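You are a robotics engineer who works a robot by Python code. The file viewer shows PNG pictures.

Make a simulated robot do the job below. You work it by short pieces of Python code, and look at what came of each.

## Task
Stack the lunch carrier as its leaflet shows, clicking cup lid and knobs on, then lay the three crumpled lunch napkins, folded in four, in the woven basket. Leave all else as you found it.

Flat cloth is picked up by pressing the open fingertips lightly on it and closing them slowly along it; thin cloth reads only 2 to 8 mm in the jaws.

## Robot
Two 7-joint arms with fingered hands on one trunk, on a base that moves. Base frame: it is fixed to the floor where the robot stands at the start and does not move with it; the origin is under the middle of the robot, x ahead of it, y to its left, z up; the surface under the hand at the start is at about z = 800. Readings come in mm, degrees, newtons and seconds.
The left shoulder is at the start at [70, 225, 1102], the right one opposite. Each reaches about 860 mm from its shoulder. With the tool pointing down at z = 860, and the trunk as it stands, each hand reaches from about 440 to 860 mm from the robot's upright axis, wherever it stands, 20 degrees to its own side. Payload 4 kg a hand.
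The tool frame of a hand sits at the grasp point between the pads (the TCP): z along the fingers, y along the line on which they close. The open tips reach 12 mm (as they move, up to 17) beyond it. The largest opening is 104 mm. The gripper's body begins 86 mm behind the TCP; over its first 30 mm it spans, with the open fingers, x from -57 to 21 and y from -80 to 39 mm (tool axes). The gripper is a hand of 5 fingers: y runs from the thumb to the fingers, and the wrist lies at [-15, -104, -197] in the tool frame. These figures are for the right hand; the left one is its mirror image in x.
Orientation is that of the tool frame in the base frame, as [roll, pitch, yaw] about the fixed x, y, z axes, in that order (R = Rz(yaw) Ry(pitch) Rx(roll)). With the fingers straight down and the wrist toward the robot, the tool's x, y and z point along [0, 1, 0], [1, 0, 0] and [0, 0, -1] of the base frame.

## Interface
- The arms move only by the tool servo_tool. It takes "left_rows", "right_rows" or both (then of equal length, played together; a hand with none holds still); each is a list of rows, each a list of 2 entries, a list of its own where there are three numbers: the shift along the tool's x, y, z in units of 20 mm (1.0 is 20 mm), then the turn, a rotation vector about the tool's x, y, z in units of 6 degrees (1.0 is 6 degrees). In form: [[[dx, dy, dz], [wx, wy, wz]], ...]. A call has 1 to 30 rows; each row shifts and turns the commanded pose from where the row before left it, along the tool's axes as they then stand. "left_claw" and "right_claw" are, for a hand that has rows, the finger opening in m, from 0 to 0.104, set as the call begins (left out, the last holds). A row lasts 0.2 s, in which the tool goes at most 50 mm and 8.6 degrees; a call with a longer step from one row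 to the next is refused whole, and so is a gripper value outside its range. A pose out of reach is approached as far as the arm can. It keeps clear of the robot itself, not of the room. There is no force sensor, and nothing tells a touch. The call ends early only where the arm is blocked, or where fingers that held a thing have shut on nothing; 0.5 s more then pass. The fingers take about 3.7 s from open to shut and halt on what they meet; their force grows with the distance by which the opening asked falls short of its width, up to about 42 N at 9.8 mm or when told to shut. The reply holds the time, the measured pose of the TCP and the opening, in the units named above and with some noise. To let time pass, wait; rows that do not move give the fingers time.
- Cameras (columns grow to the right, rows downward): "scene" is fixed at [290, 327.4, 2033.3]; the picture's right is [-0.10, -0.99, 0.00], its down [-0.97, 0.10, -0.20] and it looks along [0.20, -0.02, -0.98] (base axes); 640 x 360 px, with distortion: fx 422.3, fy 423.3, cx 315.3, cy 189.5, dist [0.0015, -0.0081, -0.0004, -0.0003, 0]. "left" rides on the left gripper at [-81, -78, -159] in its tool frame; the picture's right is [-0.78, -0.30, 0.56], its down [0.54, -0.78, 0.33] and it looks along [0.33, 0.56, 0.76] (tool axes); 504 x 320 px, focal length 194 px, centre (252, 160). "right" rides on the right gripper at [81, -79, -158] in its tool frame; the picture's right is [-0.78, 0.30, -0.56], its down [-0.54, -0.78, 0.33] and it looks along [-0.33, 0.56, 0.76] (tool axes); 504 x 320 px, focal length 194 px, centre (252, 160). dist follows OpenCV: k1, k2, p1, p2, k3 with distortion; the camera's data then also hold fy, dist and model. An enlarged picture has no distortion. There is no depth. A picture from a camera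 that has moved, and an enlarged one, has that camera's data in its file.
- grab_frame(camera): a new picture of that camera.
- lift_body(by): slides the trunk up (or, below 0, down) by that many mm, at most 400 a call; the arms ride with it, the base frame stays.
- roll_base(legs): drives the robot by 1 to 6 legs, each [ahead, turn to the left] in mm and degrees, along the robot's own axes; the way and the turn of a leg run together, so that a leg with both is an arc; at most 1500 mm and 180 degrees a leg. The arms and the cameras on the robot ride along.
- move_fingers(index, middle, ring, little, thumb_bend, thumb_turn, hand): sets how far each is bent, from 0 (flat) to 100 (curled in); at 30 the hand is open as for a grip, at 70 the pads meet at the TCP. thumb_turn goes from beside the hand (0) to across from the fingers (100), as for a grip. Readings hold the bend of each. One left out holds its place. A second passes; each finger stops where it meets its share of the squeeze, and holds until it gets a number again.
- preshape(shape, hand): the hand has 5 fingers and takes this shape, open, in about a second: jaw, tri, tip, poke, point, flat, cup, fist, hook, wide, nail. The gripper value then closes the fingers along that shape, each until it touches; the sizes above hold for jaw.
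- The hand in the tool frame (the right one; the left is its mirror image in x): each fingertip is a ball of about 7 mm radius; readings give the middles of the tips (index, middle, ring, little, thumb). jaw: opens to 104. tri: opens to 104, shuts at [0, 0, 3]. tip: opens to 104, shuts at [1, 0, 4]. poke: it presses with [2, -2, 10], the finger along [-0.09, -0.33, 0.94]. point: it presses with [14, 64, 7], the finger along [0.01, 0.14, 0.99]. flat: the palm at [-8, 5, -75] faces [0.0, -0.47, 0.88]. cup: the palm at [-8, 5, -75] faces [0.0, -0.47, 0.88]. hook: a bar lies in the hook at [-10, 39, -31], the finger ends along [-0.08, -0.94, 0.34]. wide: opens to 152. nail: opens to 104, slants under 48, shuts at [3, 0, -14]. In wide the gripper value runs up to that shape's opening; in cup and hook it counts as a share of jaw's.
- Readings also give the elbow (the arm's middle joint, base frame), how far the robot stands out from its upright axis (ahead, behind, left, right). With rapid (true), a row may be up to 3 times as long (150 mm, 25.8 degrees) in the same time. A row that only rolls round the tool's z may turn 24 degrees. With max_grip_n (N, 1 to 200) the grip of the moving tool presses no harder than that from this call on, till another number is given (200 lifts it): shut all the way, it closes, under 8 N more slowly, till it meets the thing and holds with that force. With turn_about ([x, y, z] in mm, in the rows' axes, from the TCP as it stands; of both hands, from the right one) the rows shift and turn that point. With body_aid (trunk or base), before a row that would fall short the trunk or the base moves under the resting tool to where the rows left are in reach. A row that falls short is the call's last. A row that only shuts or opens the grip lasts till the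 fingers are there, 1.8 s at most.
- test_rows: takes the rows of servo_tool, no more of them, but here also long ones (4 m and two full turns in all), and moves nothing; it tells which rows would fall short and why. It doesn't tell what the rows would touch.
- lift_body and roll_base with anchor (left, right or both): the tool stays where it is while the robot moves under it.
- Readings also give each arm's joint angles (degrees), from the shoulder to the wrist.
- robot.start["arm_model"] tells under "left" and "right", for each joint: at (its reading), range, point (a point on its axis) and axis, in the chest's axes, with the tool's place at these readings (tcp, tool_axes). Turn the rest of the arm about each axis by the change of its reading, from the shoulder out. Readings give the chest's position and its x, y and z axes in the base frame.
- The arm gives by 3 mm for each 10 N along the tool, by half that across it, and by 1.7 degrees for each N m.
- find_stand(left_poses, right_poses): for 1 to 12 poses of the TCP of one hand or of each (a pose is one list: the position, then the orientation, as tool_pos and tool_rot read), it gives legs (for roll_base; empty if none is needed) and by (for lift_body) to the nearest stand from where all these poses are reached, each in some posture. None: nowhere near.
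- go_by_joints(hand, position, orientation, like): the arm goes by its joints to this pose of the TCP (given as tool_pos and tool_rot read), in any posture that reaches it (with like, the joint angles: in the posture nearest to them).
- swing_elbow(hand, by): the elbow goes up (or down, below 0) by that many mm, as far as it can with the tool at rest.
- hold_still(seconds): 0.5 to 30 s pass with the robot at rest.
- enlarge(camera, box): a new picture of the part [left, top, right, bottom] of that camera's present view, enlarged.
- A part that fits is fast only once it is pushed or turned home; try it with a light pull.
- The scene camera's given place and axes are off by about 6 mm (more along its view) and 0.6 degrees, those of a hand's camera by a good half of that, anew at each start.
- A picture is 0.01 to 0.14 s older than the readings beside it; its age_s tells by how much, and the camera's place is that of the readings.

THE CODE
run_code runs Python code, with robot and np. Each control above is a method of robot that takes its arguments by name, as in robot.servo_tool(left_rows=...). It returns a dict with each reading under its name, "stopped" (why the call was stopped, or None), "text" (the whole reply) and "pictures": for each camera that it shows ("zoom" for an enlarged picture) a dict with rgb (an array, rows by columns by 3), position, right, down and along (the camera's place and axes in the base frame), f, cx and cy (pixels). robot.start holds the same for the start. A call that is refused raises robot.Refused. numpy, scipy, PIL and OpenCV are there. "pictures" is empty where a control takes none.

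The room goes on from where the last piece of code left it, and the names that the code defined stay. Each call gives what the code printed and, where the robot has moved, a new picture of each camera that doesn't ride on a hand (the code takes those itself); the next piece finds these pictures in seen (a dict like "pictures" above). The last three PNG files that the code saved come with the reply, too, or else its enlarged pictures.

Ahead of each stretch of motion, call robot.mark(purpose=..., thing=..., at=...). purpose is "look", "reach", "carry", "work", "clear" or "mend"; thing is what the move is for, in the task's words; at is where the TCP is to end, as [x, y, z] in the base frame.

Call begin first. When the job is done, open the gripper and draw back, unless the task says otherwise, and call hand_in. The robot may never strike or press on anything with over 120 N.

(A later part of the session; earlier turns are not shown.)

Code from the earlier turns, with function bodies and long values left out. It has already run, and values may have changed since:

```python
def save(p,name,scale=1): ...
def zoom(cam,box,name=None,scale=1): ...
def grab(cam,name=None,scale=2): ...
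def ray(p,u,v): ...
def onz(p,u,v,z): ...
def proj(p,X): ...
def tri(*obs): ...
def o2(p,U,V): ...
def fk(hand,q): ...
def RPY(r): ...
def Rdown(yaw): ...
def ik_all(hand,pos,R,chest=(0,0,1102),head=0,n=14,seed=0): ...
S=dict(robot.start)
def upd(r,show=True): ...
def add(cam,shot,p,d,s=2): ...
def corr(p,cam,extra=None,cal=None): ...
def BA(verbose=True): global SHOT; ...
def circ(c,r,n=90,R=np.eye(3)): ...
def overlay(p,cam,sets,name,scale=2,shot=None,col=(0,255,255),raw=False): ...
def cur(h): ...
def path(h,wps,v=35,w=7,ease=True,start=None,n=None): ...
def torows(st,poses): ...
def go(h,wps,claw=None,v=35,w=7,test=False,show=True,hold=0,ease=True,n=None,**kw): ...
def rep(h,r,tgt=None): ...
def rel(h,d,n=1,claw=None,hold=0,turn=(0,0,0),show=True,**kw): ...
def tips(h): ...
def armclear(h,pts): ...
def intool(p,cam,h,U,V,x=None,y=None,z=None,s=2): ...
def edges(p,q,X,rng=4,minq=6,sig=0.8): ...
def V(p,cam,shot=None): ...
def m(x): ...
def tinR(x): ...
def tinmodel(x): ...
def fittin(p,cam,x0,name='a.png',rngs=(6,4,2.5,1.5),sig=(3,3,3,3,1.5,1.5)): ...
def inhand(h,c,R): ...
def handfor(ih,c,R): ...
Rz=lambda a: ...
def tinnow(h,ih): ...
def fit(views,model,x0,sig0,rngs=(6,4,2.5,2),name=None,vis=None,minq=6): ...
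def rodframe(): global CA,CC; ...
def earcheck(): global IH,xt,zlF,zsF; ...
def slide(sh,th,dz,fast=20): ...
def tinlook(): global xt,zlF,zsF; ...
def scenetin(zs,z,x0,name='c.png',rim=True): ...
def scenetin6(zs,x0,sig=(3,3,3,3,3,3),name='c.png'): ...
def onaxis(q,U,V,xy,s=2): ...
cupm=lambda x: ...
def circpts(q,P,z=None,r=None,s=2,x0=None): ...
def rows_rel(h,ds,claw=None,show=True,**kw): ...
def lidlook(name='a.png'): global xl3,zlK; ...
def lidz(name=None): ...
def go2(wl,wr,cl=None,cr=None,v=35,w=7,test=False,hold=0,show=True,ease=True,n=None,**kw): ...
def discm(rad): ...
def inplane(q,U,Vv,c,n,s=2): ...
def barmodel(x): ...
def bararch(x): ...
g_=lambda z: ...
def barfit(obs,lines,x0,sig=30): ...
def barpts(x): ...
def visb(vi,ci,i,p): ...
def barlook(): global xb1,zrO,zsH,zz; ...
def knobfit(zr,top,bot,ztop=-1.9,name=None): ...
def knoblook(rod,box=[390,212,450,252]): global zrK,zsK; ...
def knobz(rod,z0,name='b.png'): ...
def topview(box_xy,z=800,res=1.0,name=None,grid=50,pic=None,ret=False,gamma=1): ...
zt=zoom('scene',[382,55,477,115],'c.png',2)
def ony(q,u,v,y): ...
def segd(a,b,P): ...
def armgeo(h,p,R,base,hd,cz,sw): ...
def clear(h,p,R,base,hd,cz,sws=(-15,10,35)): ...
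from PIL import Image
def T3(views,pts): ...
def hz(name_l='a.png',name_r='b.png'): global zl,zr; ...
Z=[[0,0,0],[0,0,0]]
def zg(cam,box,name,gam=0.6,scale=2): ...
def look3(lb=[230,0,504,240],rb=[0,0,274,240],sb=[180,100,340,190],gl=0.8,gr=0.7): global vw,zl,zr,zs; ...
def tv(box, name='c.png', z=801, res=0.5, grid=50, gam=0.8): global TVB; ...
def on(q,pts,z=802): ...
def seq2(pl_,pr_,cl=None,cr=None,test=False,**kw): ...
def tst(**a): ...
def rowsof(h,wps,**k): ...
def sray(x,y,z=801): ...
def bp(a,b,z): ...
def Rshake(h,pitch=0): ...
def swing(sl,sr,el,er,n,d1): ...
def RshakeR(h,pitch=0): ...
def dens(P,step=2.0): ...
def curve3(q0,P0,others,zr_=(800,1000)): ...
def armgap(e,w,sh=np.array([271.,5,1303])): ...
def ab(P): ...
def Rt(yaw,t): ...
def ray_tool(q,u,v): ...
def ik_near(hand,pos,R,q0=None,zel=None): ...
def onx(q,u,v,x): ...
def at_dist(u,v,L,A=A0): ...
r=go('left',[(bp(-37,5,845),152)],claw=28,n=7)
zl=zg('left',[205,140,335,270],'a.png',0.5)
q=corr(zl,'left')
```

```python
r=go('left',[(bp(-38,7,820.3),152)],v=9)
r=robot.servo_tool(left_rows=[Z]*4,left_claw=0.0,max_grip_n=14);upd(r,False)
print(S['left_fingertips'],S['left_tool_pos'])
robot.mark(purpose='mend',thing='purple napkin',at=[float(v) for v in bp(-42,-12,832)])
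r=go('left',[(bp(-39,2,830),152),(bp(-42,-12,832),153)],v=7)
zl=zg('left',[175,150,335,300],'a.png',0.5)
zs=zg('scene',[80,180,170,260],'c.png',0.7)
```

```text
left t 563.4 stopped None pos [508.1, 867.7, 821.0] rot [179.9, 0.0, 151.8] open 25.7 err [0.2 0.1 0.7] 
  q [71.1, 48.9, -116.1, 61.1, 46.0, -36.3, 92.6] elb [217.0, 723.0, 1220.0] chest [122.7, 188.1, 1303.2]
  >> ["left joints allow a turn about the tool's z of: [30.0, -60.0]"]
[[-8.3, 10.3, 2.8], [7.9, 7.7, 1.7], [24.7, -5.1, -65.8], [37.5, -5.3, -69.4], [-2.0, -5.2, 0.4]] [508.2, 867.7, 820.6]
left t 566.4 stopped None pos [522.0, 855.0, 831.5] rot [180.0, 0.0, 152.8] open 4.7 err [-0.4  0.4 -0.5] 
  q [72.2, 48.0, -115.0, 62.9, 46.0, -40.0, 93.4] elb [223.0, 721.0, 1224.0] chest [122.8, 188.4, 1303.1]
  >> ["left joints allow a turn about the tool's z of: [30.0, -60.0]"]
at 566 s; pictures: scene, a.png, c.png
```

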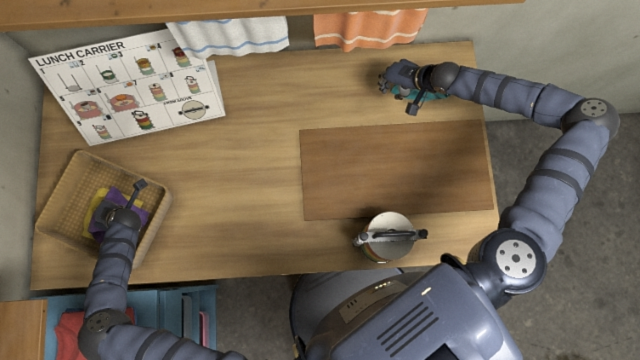

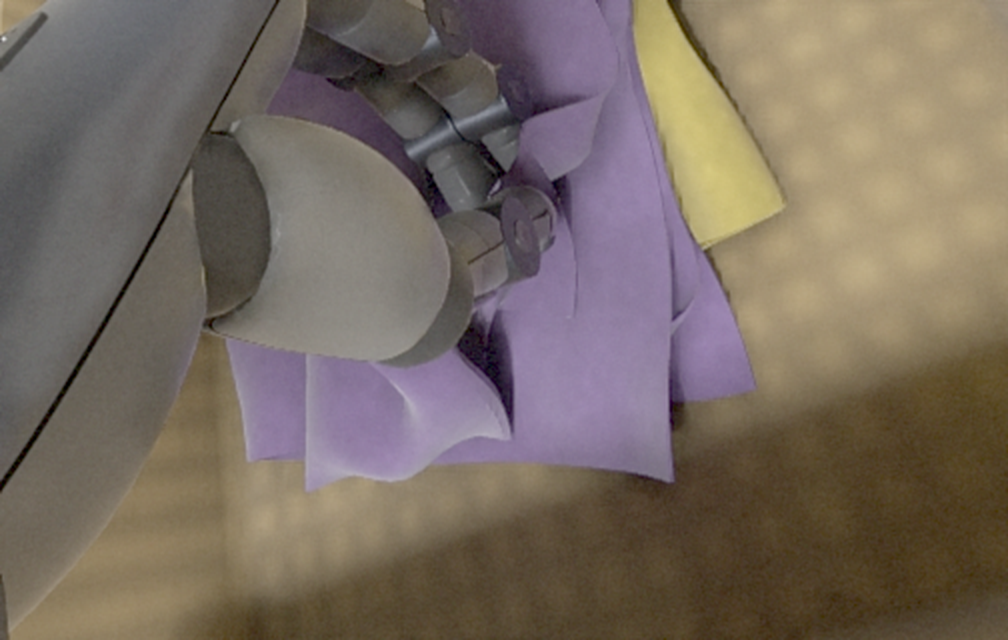

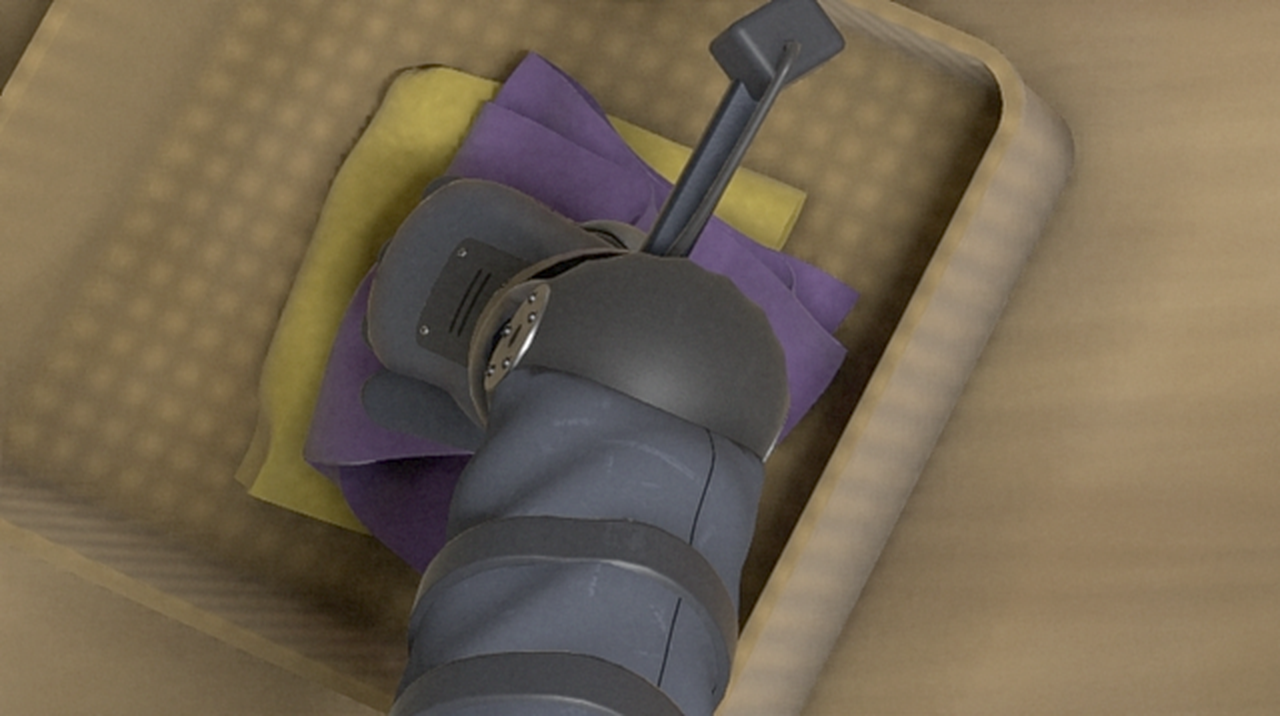

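```python
r=go('left',[(bp(-44,-26,830),153),(bp(-42,-31,820.6),153)],v=7)
zl0=zg('left',[175,150,335,300],'b.png',0.5)
r=robot.servo_tool(left_rows=[Z]*6,left_claw=0.056);upd(r,False);print(S['left_fingertips'],S['left_tool_pos'])
robot.mark(purpose='clear',thing='purple napkin',at=[float(v) for v in bp(-30,-45,930)])
r=go('left',[(bp(-43,-31,845),153),(bp(-30,-45,930),152)],v=24)
zl=zg('left',[130,150,400,320],'a.png',0.5)
zs=zg('scene',[60,165,170,265],'c.png',0.7)
```

```text
left t 568.0 stopped None pos [538.8, 845.1, 821.5] rot [-180.0, 0.0, 153.3] open 4.7 err [-0.  -0.   0.9] 
  q [71.6, 43.9, -116.0, 58.9, 47.6, -39.8, 94.3] elb [243.0, 711.0, 1215.0] chest [122.4, 187.9, 1302.1]
  >> ["left joints allow a turn about the tool's z of: [30.0, -50.0]"]
[[-7.9, 29.7, 4.0], [8.9, 26.1, 3.8], [25.3, -5.8, -59.9], [37.7, -7.6, -66.3], [0.4, -22.0, 1.8]] [539.3, 845.4, 821.4]
left t 572.6 stopped None pos [556.8, 848.7, 929.5] rot [-179.9, 0.1, 151.9] open 54.6 err [-0.2  0.2 -0.5] 
  q [83.7, 50.4, -113.8, 70.1, 53.7, -49.4, 84.2] elb [221.0, 731.0, 1272.0] chest [123.0, 188.3, 1304.1]
  >> ["left joints allow a turn about the tool's z of: [30.0, -70.0]"]
at 573 s; pictures: scene, b.png, a.png, c.png
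```

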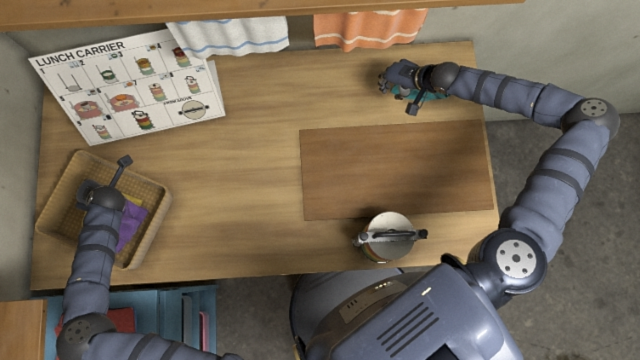

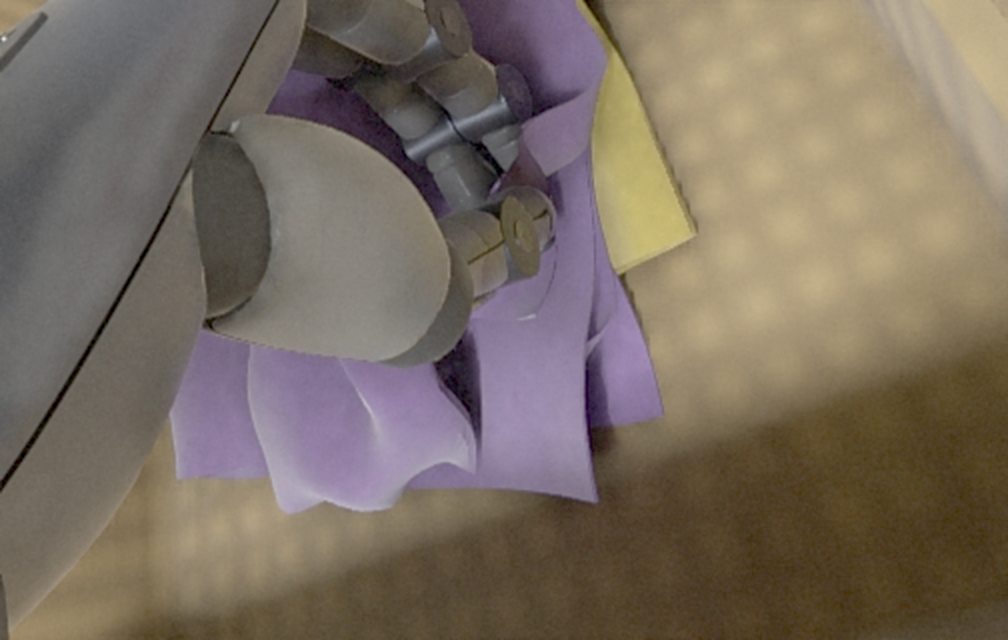

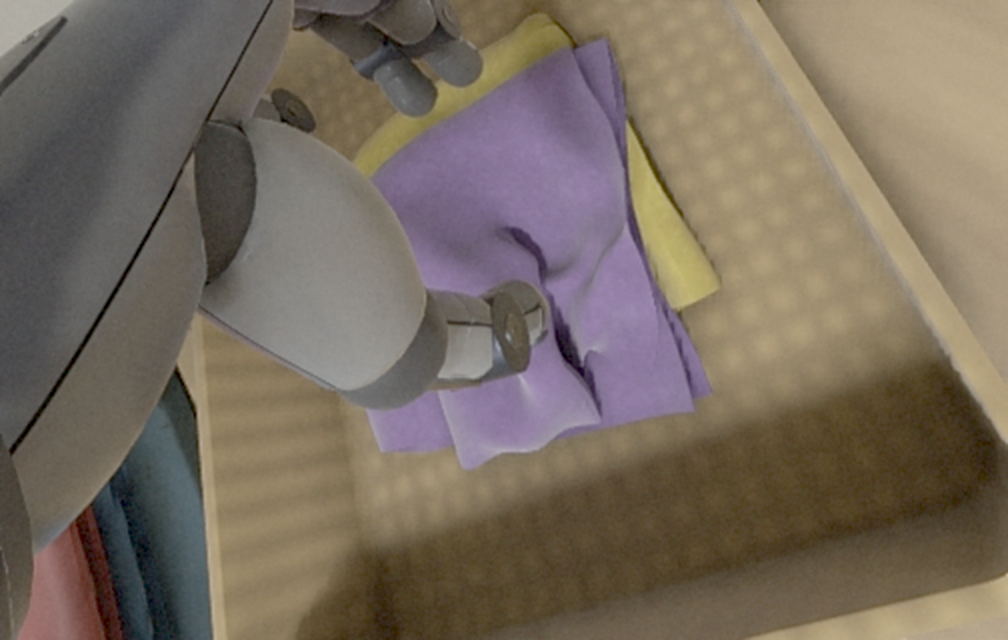

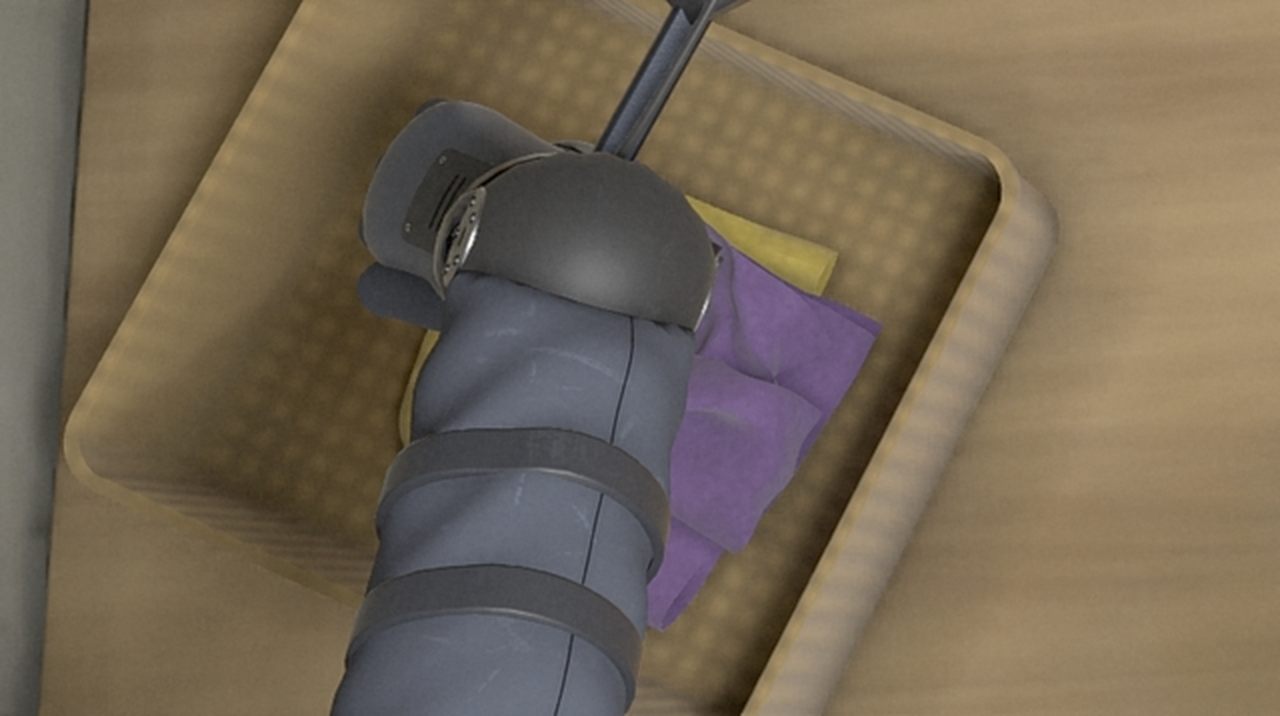

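```python
vw=[corr(zl,'left'),corr(zs,'scene')]
for nm,a,b in [('K1',(593,350),(778,376)),('K2',(693,412),(872,338)),('K3',(711,391),(881,324)),('F',(466,470),(737,553)),("F'",(382,452),(662,630)),('hemcrest',(600,422),(822,408)),('hem2',(535,450),(790,475)),('edge',(440,392),(672,517)),('ycorner',(719,288),(838,254))]:
    X,e=T3(vw,[a,b]); print(nm,X,ab(X),np.round(e,1))
zl3=zg('left',[215,200,335,290],'a.png',0.5)
zs3=zg('scene',[105,200,160,258],'c.png',0.6)
```

```text
K1 [512.7 835.9 806.2] [-63.1 -13.  806.2] [0.3 0.3]
K2 [522.9 794.8 812.2] [-93.6 -42.4 812.2] [0. 0.]
K3 [530.3 795.6 801.1] [-89.2 -48.4 801.1] [0.5 0.5]
F [442.2 850.9 809.8] [-85.3  55.6 809.8] [1.3 1.3]
F' [415.2 884.8 806.9] [-69.5  95.9 806.9] [0.7 0.7]
hemcrest [496.6 817.2 811. ] [-87.3  -8.4 811. ] [0.8 0.8]
hem2 [470.9 830.5 811.6] [-88.6  20.5 811.6] [0.8 0.8]
edge [458.4 874.2 817.3] [-57.   53.2 817.3] [0.3 0.3]
ycorner [561.3 812.3 801.8] [-59.2 -66.9 801.8] [0.7 0.7]
at 573 s; pictures: a.png, c.png
```

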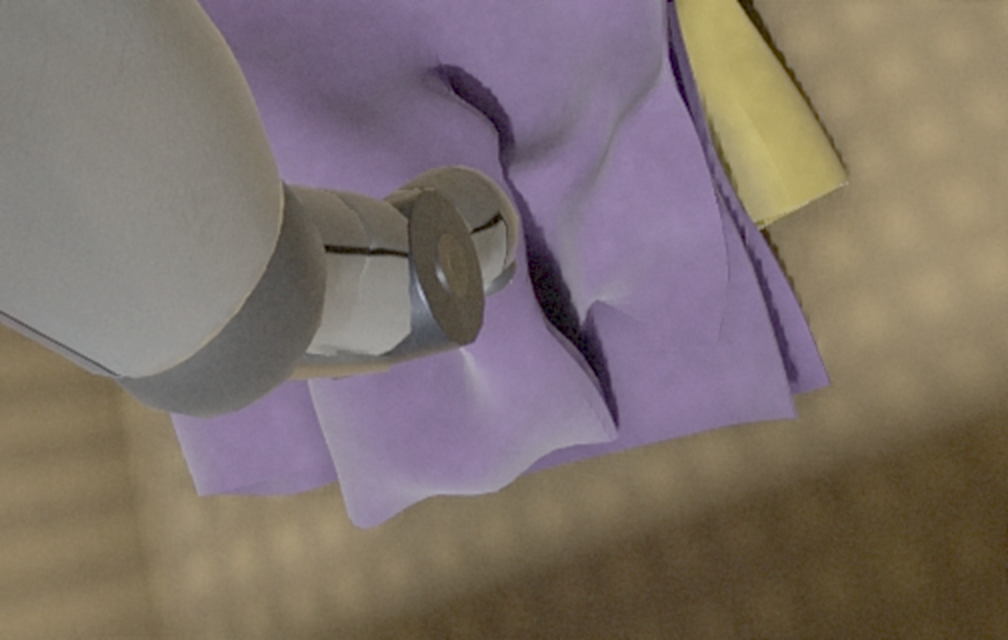

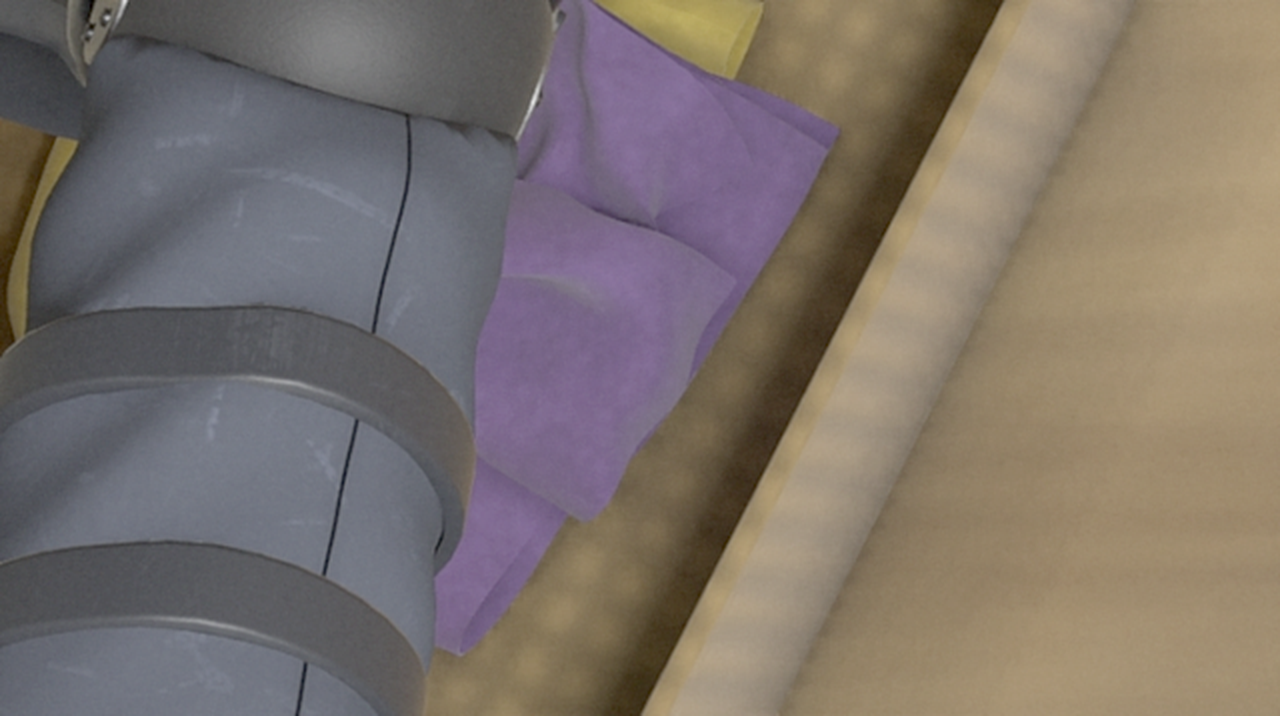

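```python
zr=zg('right',[200,215,340,320],'a.png',0.6)
zs=zg('scene',[370,55,480,115],'c.png',0.7)
print(cur('right'))
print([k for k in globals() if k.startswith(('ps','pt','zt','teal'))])
```

```text
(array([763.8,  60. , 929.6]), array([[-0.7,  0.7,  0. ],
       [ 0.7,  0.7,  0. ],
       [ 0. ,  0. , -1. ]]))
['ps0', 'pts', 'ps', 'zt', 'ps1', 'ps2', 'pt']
at 573 s; pictures: a.png, c.png
```

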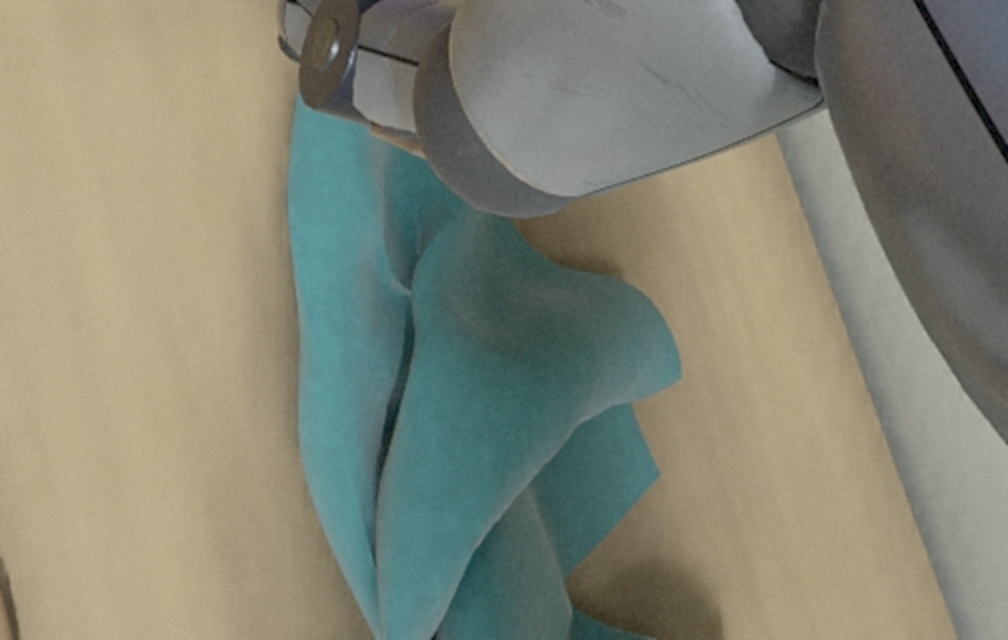

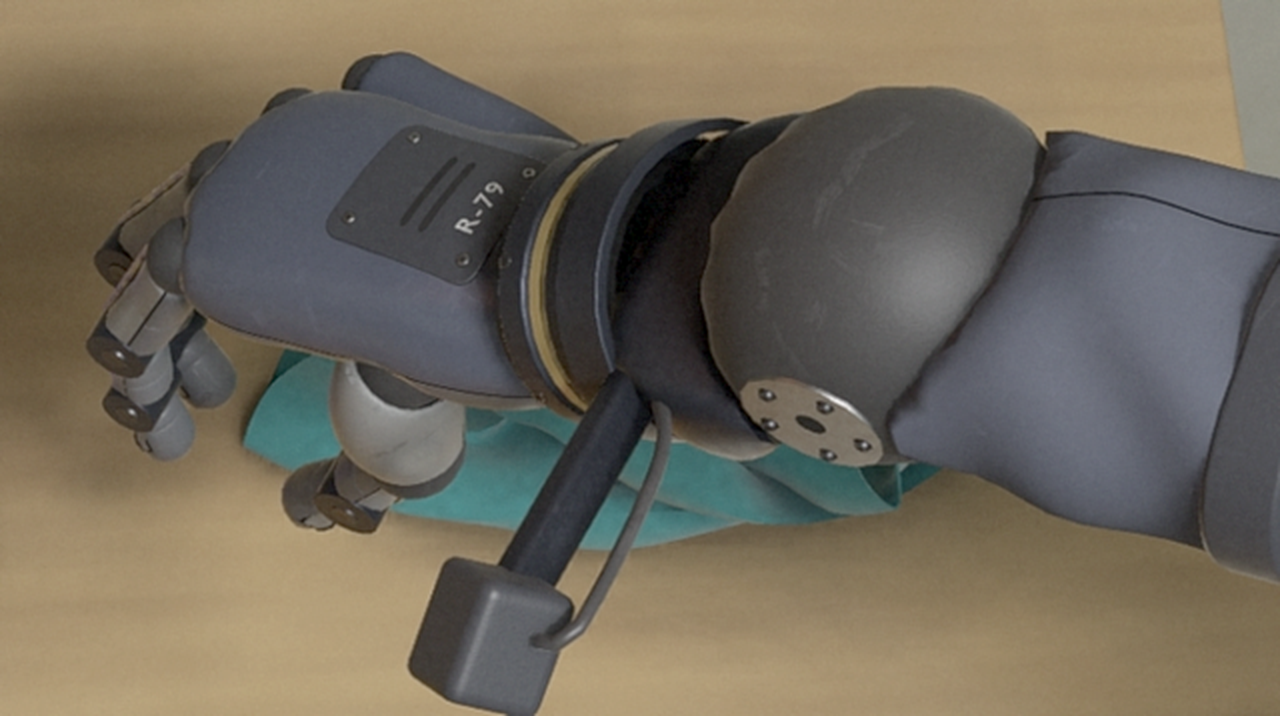

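```python
for k in ['zt','pt','ps0','ps1','ps2','ps']:
    v=globals()[k]
    if isinstance(v,dict) and 'rgb' in v: print(k,v['rgb'].shape,np.round(v['position']),round(v['f']),round(v['cx']),round(v['cy']))
    else: print(k,type(v))
cands=[]
for k,v in list(globals().items()):
    if isinstance(v,dict) and 'rgb' in v and 'f' in v:
        a=v['rgb'].astype(int); m=((a[...,1]-a[...,0]>35)&(a[...,2]-a[...,0]>35)&(abs(a[...,1]-a[...,2])<22)).mean()
        if m>0.004: cands.append((round(m,3),k,np.round(v['position']).tolist(),round(v['f'])))
print(sorted(cands,reverse=True))
import glob,os
print(os.getcwd(),len(glob.glob('*.png')),sorted(glob.glob('*zoom*'))[-5:])
```

```text
zt (358, 640, 3) [ 290.  327. 2033.] 2531 -365 804
pt <class 'int'>
ps0 (360, 640, 3) [ 290.  327. 2033.] 422 315 190
ps1 (360, 640, 3) [ 290.  327. 2033.] 422 315 190
ps2 (360, 640, 3) [ 290.  327. 2033.] 422 315 190
ps (360, 640, 3) [ 290.  327. 2033.] 422 315 190
[(np.float64(0.169), 'zt', [290.0, 327.0, 2033.0], 2531), (np.float64(0.077), 'zr', [651.0, 63.0, 1088.0], 590), (np.float64(0.039), 'zr1', [454.0, -116.0, 1160.0], 400), (np.float64(0.024), 'zrB1', [395.0, -116.0, 1252.0], 376), (np.float64(0.018), 'zs', [290.0, 327.0, 2033.0], 2455), (np.float64(0.014), 'zlB3', [367.0, 165.0, 1207.0], 326), (np.float64(0.013), 'pr1', [82.0, 421.0, 1269.0], 194), (np.float64(0.011), 'zrM', [402.0, 128.0, 1054.0], 295), (np.float64(0.01), 'zlB1', [367.0, 165.0, 1207.0], 376), (np.float64(0.01), 'pr', [651.0, 62.0, 1088.0], 194), (np.float64(0.009), 'prA', [454.0, -116.0, 1250.0], 194), (np.float64(0.008), 'plA', [426.0, 165.0, 1205.0], 194), (np.float64(0.007), 'qs0', [286.0, 330.0, 2031.0], 422), (np.float64(0.007), 'ps0', [290.0, 327.0, 2033.0], 422), (np.float64(0.007), 'prB', [395.0, -116.0, 1252.0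], 194), (np.float64(0.006), 'zrL', [284.0, 207.0, 1162.0], 344), (np.float64(0.006), 'zrI', [284.0, 207.0, 1148.0], 344), (np.float64(0.006), 'q2', [286.0, 330.0, 2031.0], 422), (np.float64(0.006), 'ps1', [290.0, 327.0, 2033.0], 422), (np.float64(0.006), 'prM', [402.0, 128.0, 1054.0], 194), (np.float64(0.006), 'plB', [367.0, 165.0, 1207.0], 194), (np.float64(0.005), 'zlD', [514.0, 32.0, 1005.0], 310), (np.float64(0.005), 'v', [290.0, 327.0, 2033.0], 422), (np.float64(0.005), 'ql', [-193.0, 529.0, 1178.0], 194), (np.float64(0.005), 'ps', [290.0, 327.0, 2033.0], 422), (np.float64(0.005), 'pl1', [-194.0, 529.0, 1178.0], 194), (np.float64(0.004), 'zrO', [283.0, 214.0, 1199.0], 295), (np.float64(0.004), 'zrN', [424.0, 127.0, 1026.0], 295), (np.float64(0.004), 'prK', [288.0, -12.0, 1008.0], 194)]
/workdir/runs/start0 3 []
at 573 s; pictures: none, as the robot has not moved
```

```python
a=(zt['rgb'].astype(float)/255)**0.7
Image.fromarray((a*255).astype(np.uint8)).resize((1280,716),Image.LANCZOS).save('b.png')
qt=corr(zt,'scene')
import cv2
def rect(q,rgb,box,name,z=803,res=0.3,grid=25,gam=0.7):
    xs=np.arange(box[1],box[0],-res);ys=np.arange(box[3],box[2],-res)
    X,Y=np.meshgrid(xs,ys,indexing='ij')
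    D=np.stack([X,Y,np.full_like(X,z)],-1)-np.array(q['position'])
    zc=D@np.array(q['along']);u=q['cx']+q['f']*(D@np.array(q['right']))/zc;v=q['cy']+q.get('fy',q['f'])*(D@np.array(q['down']))/zc
    im=cv2.remap(((rgb/255.)**gam*255).astype(np.uint8),u.astype(np.float32),v.astype(np.float32),cv2.INTER_CUBIC)
    for x in range(int(np.ceil(box[0]/grid))*grid,box[1],grid):
        r_=int(round((box[1]-x)/res)); cv2.putText(im,str(x),(2,r_+4),cv2.FONT_HERSHEY_SIMPLEX,0.45,(255,255,255),1,cv2.LINE_AA)
        for y in range(int(np.ceil(box[2]/grid))*grid,box[3],grid):
            cv2.drawMarker(im,(int(round((box[3]-y)/res)),r_),(255,255,255),cv2.MARKER_CROSS,5,1)
    for y in range(int(np.ceil(box[2]/grid))*grid,box[3],grid):
        cv2.putText(im,str(y),(int(round((box[3]-y)/res))-14,14),cv2.FONT_HERSHEY_SIMPLEX,0.45,(255,255,255),1,cv2.LINE_AA)
    Image.fromarray(im).save(name)
rect(qt,zt['rgb'],[750,920,-240,70],'c.png')
```

```text
at 573 s; pictures: b.png, c.png
```

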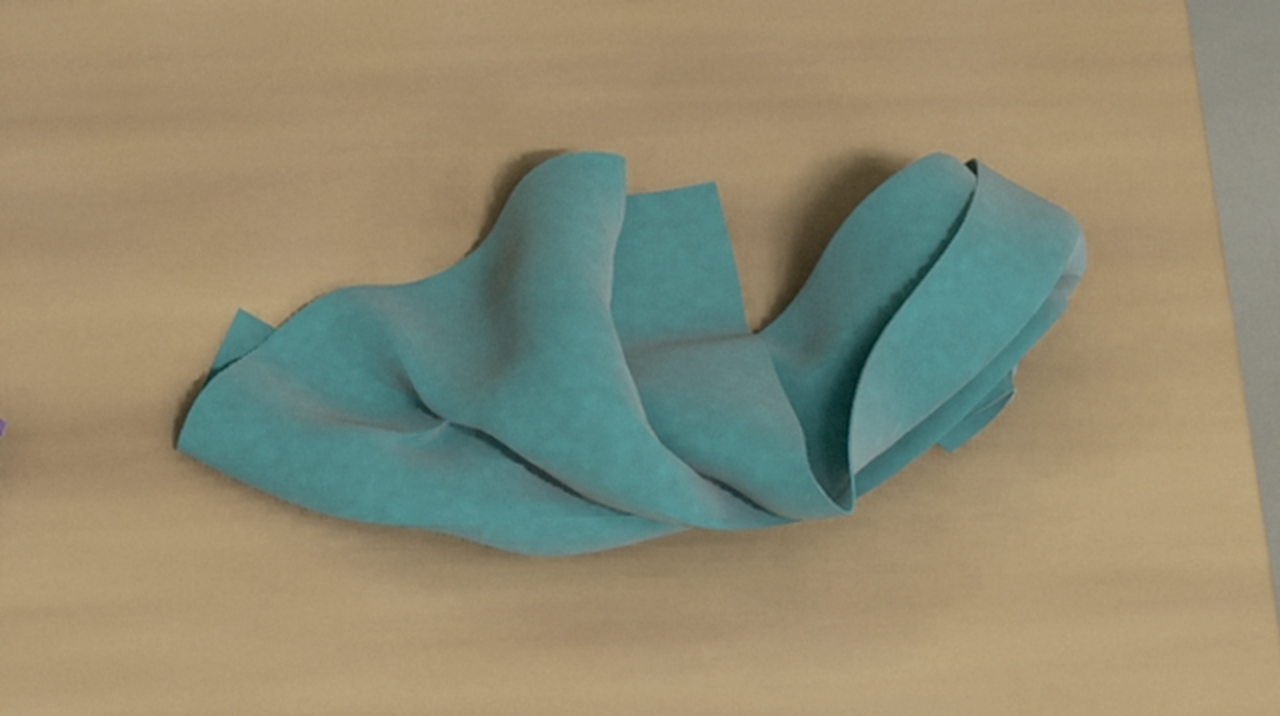

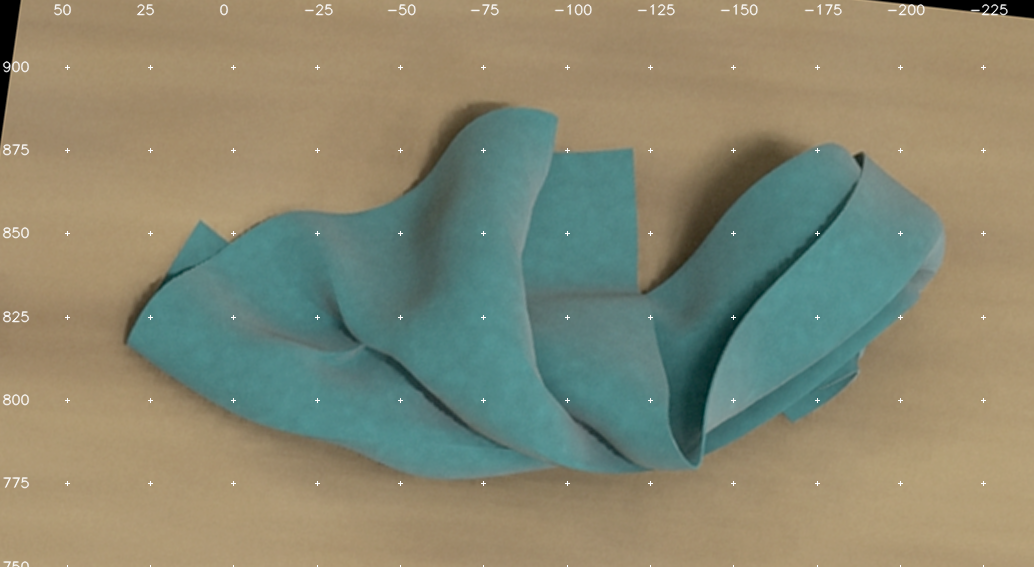

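```python
W=[((820,-45,905),110),((850,-105,865),94),((854,-111,838),92)]
go('right',W,test=True,v=28)
robot.mark(purpose='reach',thing='teal napkin',at=[854,-111,811])
r=go('right',W,v=28,claw=26)
pr=grab('right','a.png')
zr=zg('right',[170,140,310,270],'b.png',0.5)
q=corr(zr,'right');print(tips('right'))
for t in np.array(tips('right'))[[0,1,4]]:
    print('tip at 801',np.round(np.array(proj(q,np.array([t[0],t[1],801.]))).ravel()*2))
print('corner',np.round(np.array(proj(q,np.array([876,-120.5,801.]))).ravel()*2))
```

```text
every row is in reach
right fingertips at the last pose, as now bent (base frame): [[872.0, -102.0, 834.0], [873.0, -119.0, 834.0], [848.0, -136.0, 894.0], [847.0, -147.0, 900.0], [834.0, -112.0, 835.0]]
right t 575.0 stopped None pos [854.2, -110.9, 837.2] rot [-179.6, 0.1, 92.1] open 26.5 err [ 0.2  0.1 -0.8] 
  q [65.9, 62.0, -106.8, 63.0, 61.0, -19.7, 51.1] elb [519.0, -200.0, 1229.0] chest [123.0, 188.4, 1304.2]
  >> ["right joints allow a turn about the tool's z of: [90.0, 0.0]"]
[[ 873.6 -100.9  832.8]
 [ 873.9 -118.2  833.7]
 [ 848.5 -135.7  893.2]
 [ 847.6 -147.4  899.8]
 [ 833.  -111.7  834.4]]
tip at 801 [463. 215.]
tip at 801 [520. 252.]
tip at 801 [430. 398.]
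corner [531. 249.]
at 575 s; pictures: scene, a.png, b.png
```

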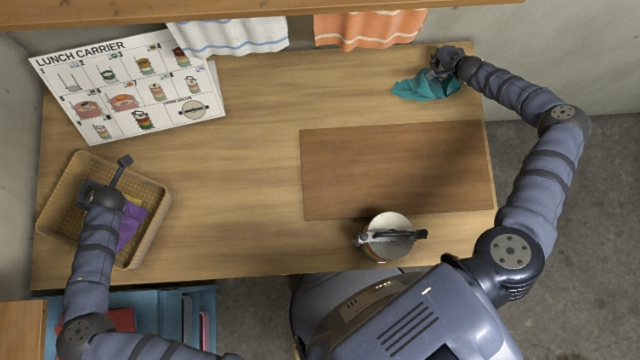

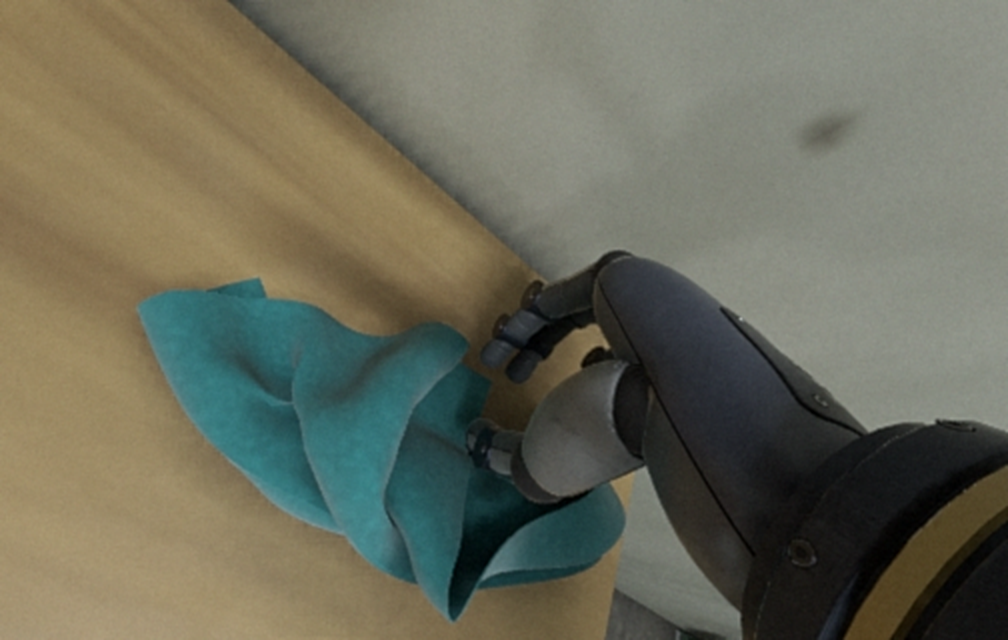

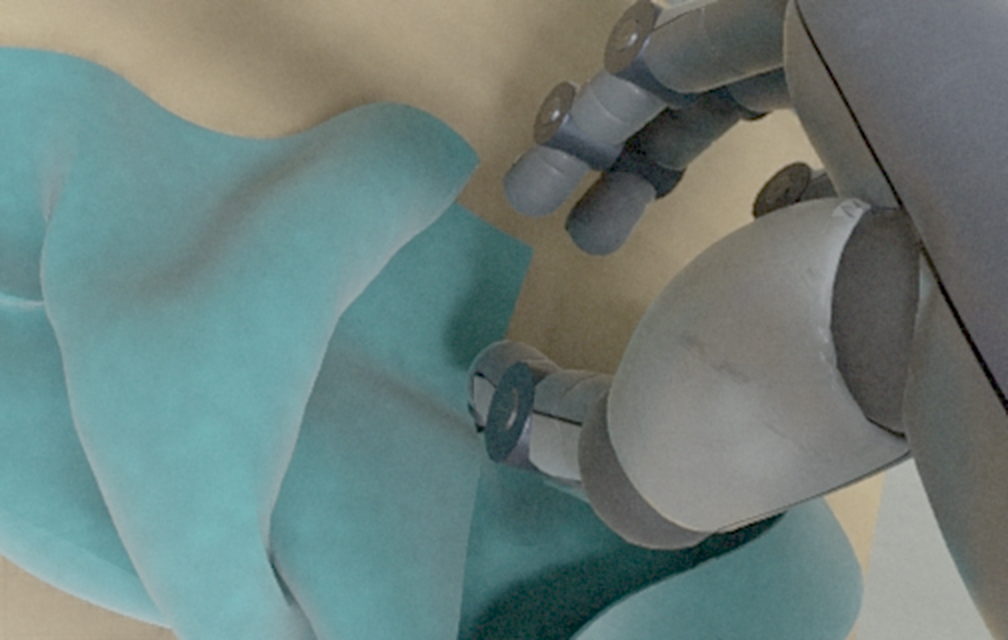

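```python
r=go('right',[((853,-110.5,811),92)],v=9)
r=robot.servo_tool(right_rows=[Z]*5,right_claw=0.0,max_grip_n=15);upd(r,False);print(S['right_fingertips'],S['right_tool_pos'])
robot.mark(purpose='work',thing='teal napkin',at=[848,-112,850])
r=go('right',[((848,-112,850),92)],v=14)
zr=zg('right',[170,140,310,270],'b.png',0.5)
zr2=zg('right',[215,170,275,230],'a.png',0.4)
```

```text
right t 576.4 stopped None pos [852.6, -111.0, 813.0] rot [179.9, 0.2, 92.0] open 26.9 err [-0.4 -0.5  2. ] 
  q [62.0, 59.4, -105.8, 59.0, 58.4, -16.8, 53.8] elb [521.0, -190.0, 1213.0] chest [122.4, 188.5, 1304.2]
  >> ["right joints allow a turn about the tool's z of: [90.0, 0.0]"]
[[8.4, 2.1, 4.2], [-6.6, 4.3, 4.2], [-24.6, -5.9, -65.1], [-36.6, -4.5, -69.6], [-0.6, -5.1, 4.6]] [852.6, -111.3, 813.7]
right t 580.5 stopped None pos [848.2, -111.7, 848.1] rot [179.8, -0.2, 92.1] open 0.0 err [ 0.2  0.3 -1.9] 
  q [65.3, 64.6, -104.2, 66.9, 57.2, -21.1, 53.4] elb [510.0, -212.0, 1233.0] chest [122.7, 188.3, 1304.2]
  >> ["right joints allow a turn about the tool's z of: [100.0, 0.0]"]
at 581 s; pictures: scene, b.png, a.png
```

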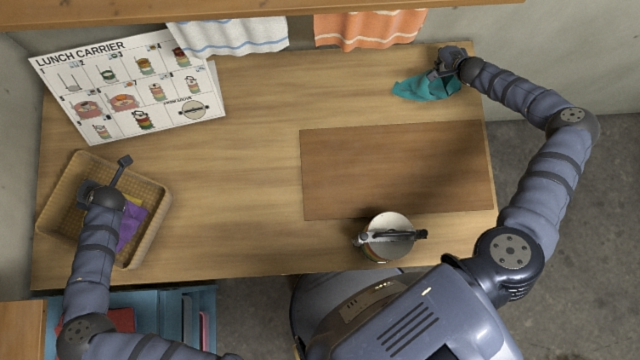

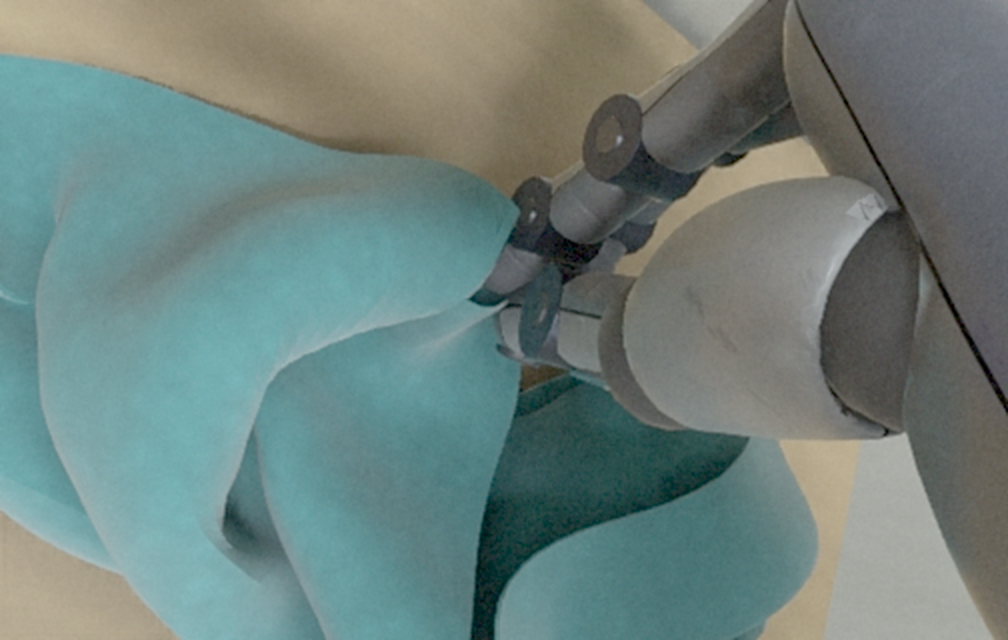

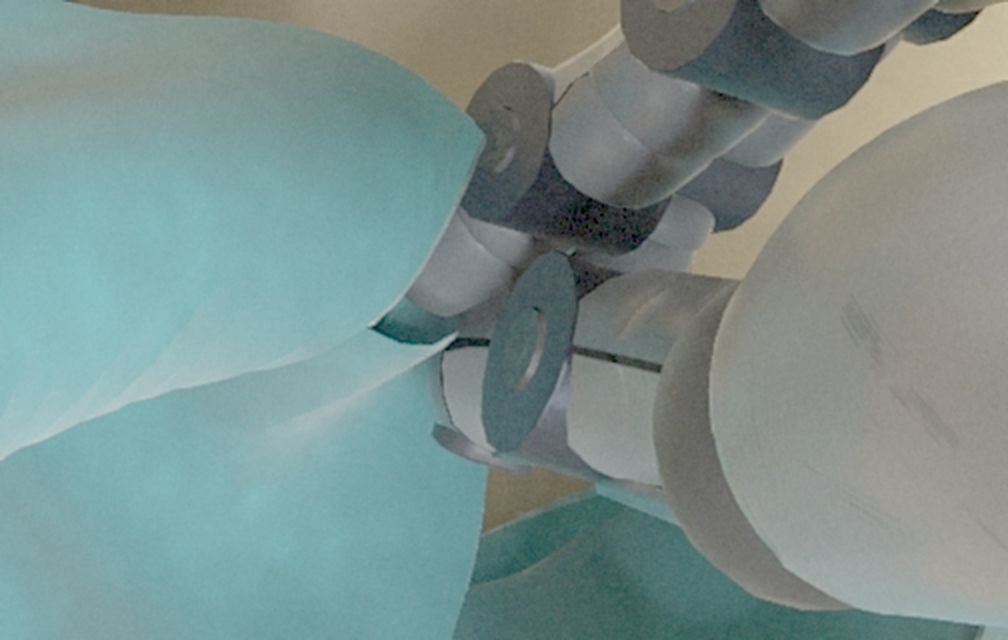

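```python
wr=[((815,-60,885),98),((760,70,925),108),((690,235,1020),112),((628,390,1150),112),((605,450,1210),112)]
wl=[((545,760,965),152),((510,640,965),Rshake(-30,50)),((470,520,955),Rshake(-30,8))]
go2(wl,wr,test=True,v=32)
print(len(path('right',wr,32,7)))
for p,R in wl: print(ik_near('left',p,R,zel=1150))
```

```text
every row is in reach
left fingertips at the last pose, as now bent (base frame): [[492.0, 548.0, 963.0], [490.0, 549.0, 946.0], [417.0, 543.0, 940.0], [409.0, 547.0, 929.0], [454.0, 489.0, 955.0]]
right fingertips at the last pose, as now bent (base frame): [[606.0, 459.0, 1206.0], [614.0, 447.0, 1205.0], [613.0, 426.0, 1276.0], [617.0, 414.0, 1280.0], [602.0, 447.0, 1206.0]]
25
(np.float64(0.0), array([ 45.,  49., -49.,  91.,  27., -82.,  72.]), array([ 174.,  707., 1150.]), array([ 483.,  675., 1162.]))
(np.float64(0.0), array([ 13.,  63., -38., 118.,  13., -48., 113.]), array([  44.,  709., 1150.]), array([ 338.,  619., 1106.]))
(np.float64(0.0), array([ 29.,  61., -92., 114., 109.,  59.,  30.]), array([  78.,  714., 1150.]), array([247., 528., 968.]))
at 581 s; pictures: scene
```

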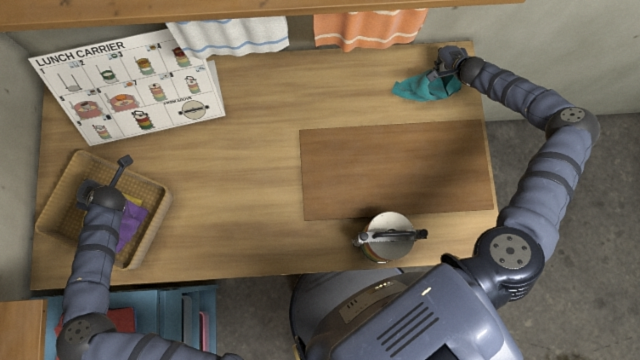

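```python
robot.mark(purpose='work',thing='teal napkin',at=[605,450,1210])
r=go2(wl,wr,v=32,cl=28,hold=3)
pl=grab('left','a.png');pr=grab('right','b.png')
zs=zg('scene',[200,110,350,220],'c.png',0.8)
```

```text
left t 586.7 stopped None pos [469.6, 520.5, 956.1] rot [-179.3, 82.1, 150.7] open 25.7 err [-0.4  0.5  1.1] 
  q [-27.8, 22.2, -7.2, 115.1, -72.2, -1.0, 173.5] elb [-57.0, 490.0, 1022.0] chest [122.7, 188.3, 1302.4]
  >> ["left joints allow a turn about the tool's z of: [0.0, -200.0]", "right joints allow a turn about the tool's z of: [80.0, -150.0]"]
right t 586.7 stopped None pos [607.2, 449.9, 1211.0] rot [-179.9, -0.2, 111.7] open 0.0 err [ 2.2 -0.1  1. ] 
  q [100.7, 8.7, -84.0, 91.8, 64.2, -92.2, 81.3] elb [582.0, 96.0, 1366.0] chest [122.7, 188.3, 1302.4]
  >> ["left joints allow a turn about the tool's z of: [0.0, -200.0]", "right joints allow a turn about the tool's z of: [80.0, -150.0]"]
at 587 s; pictures: scene, a.png, b.png, c.png
```

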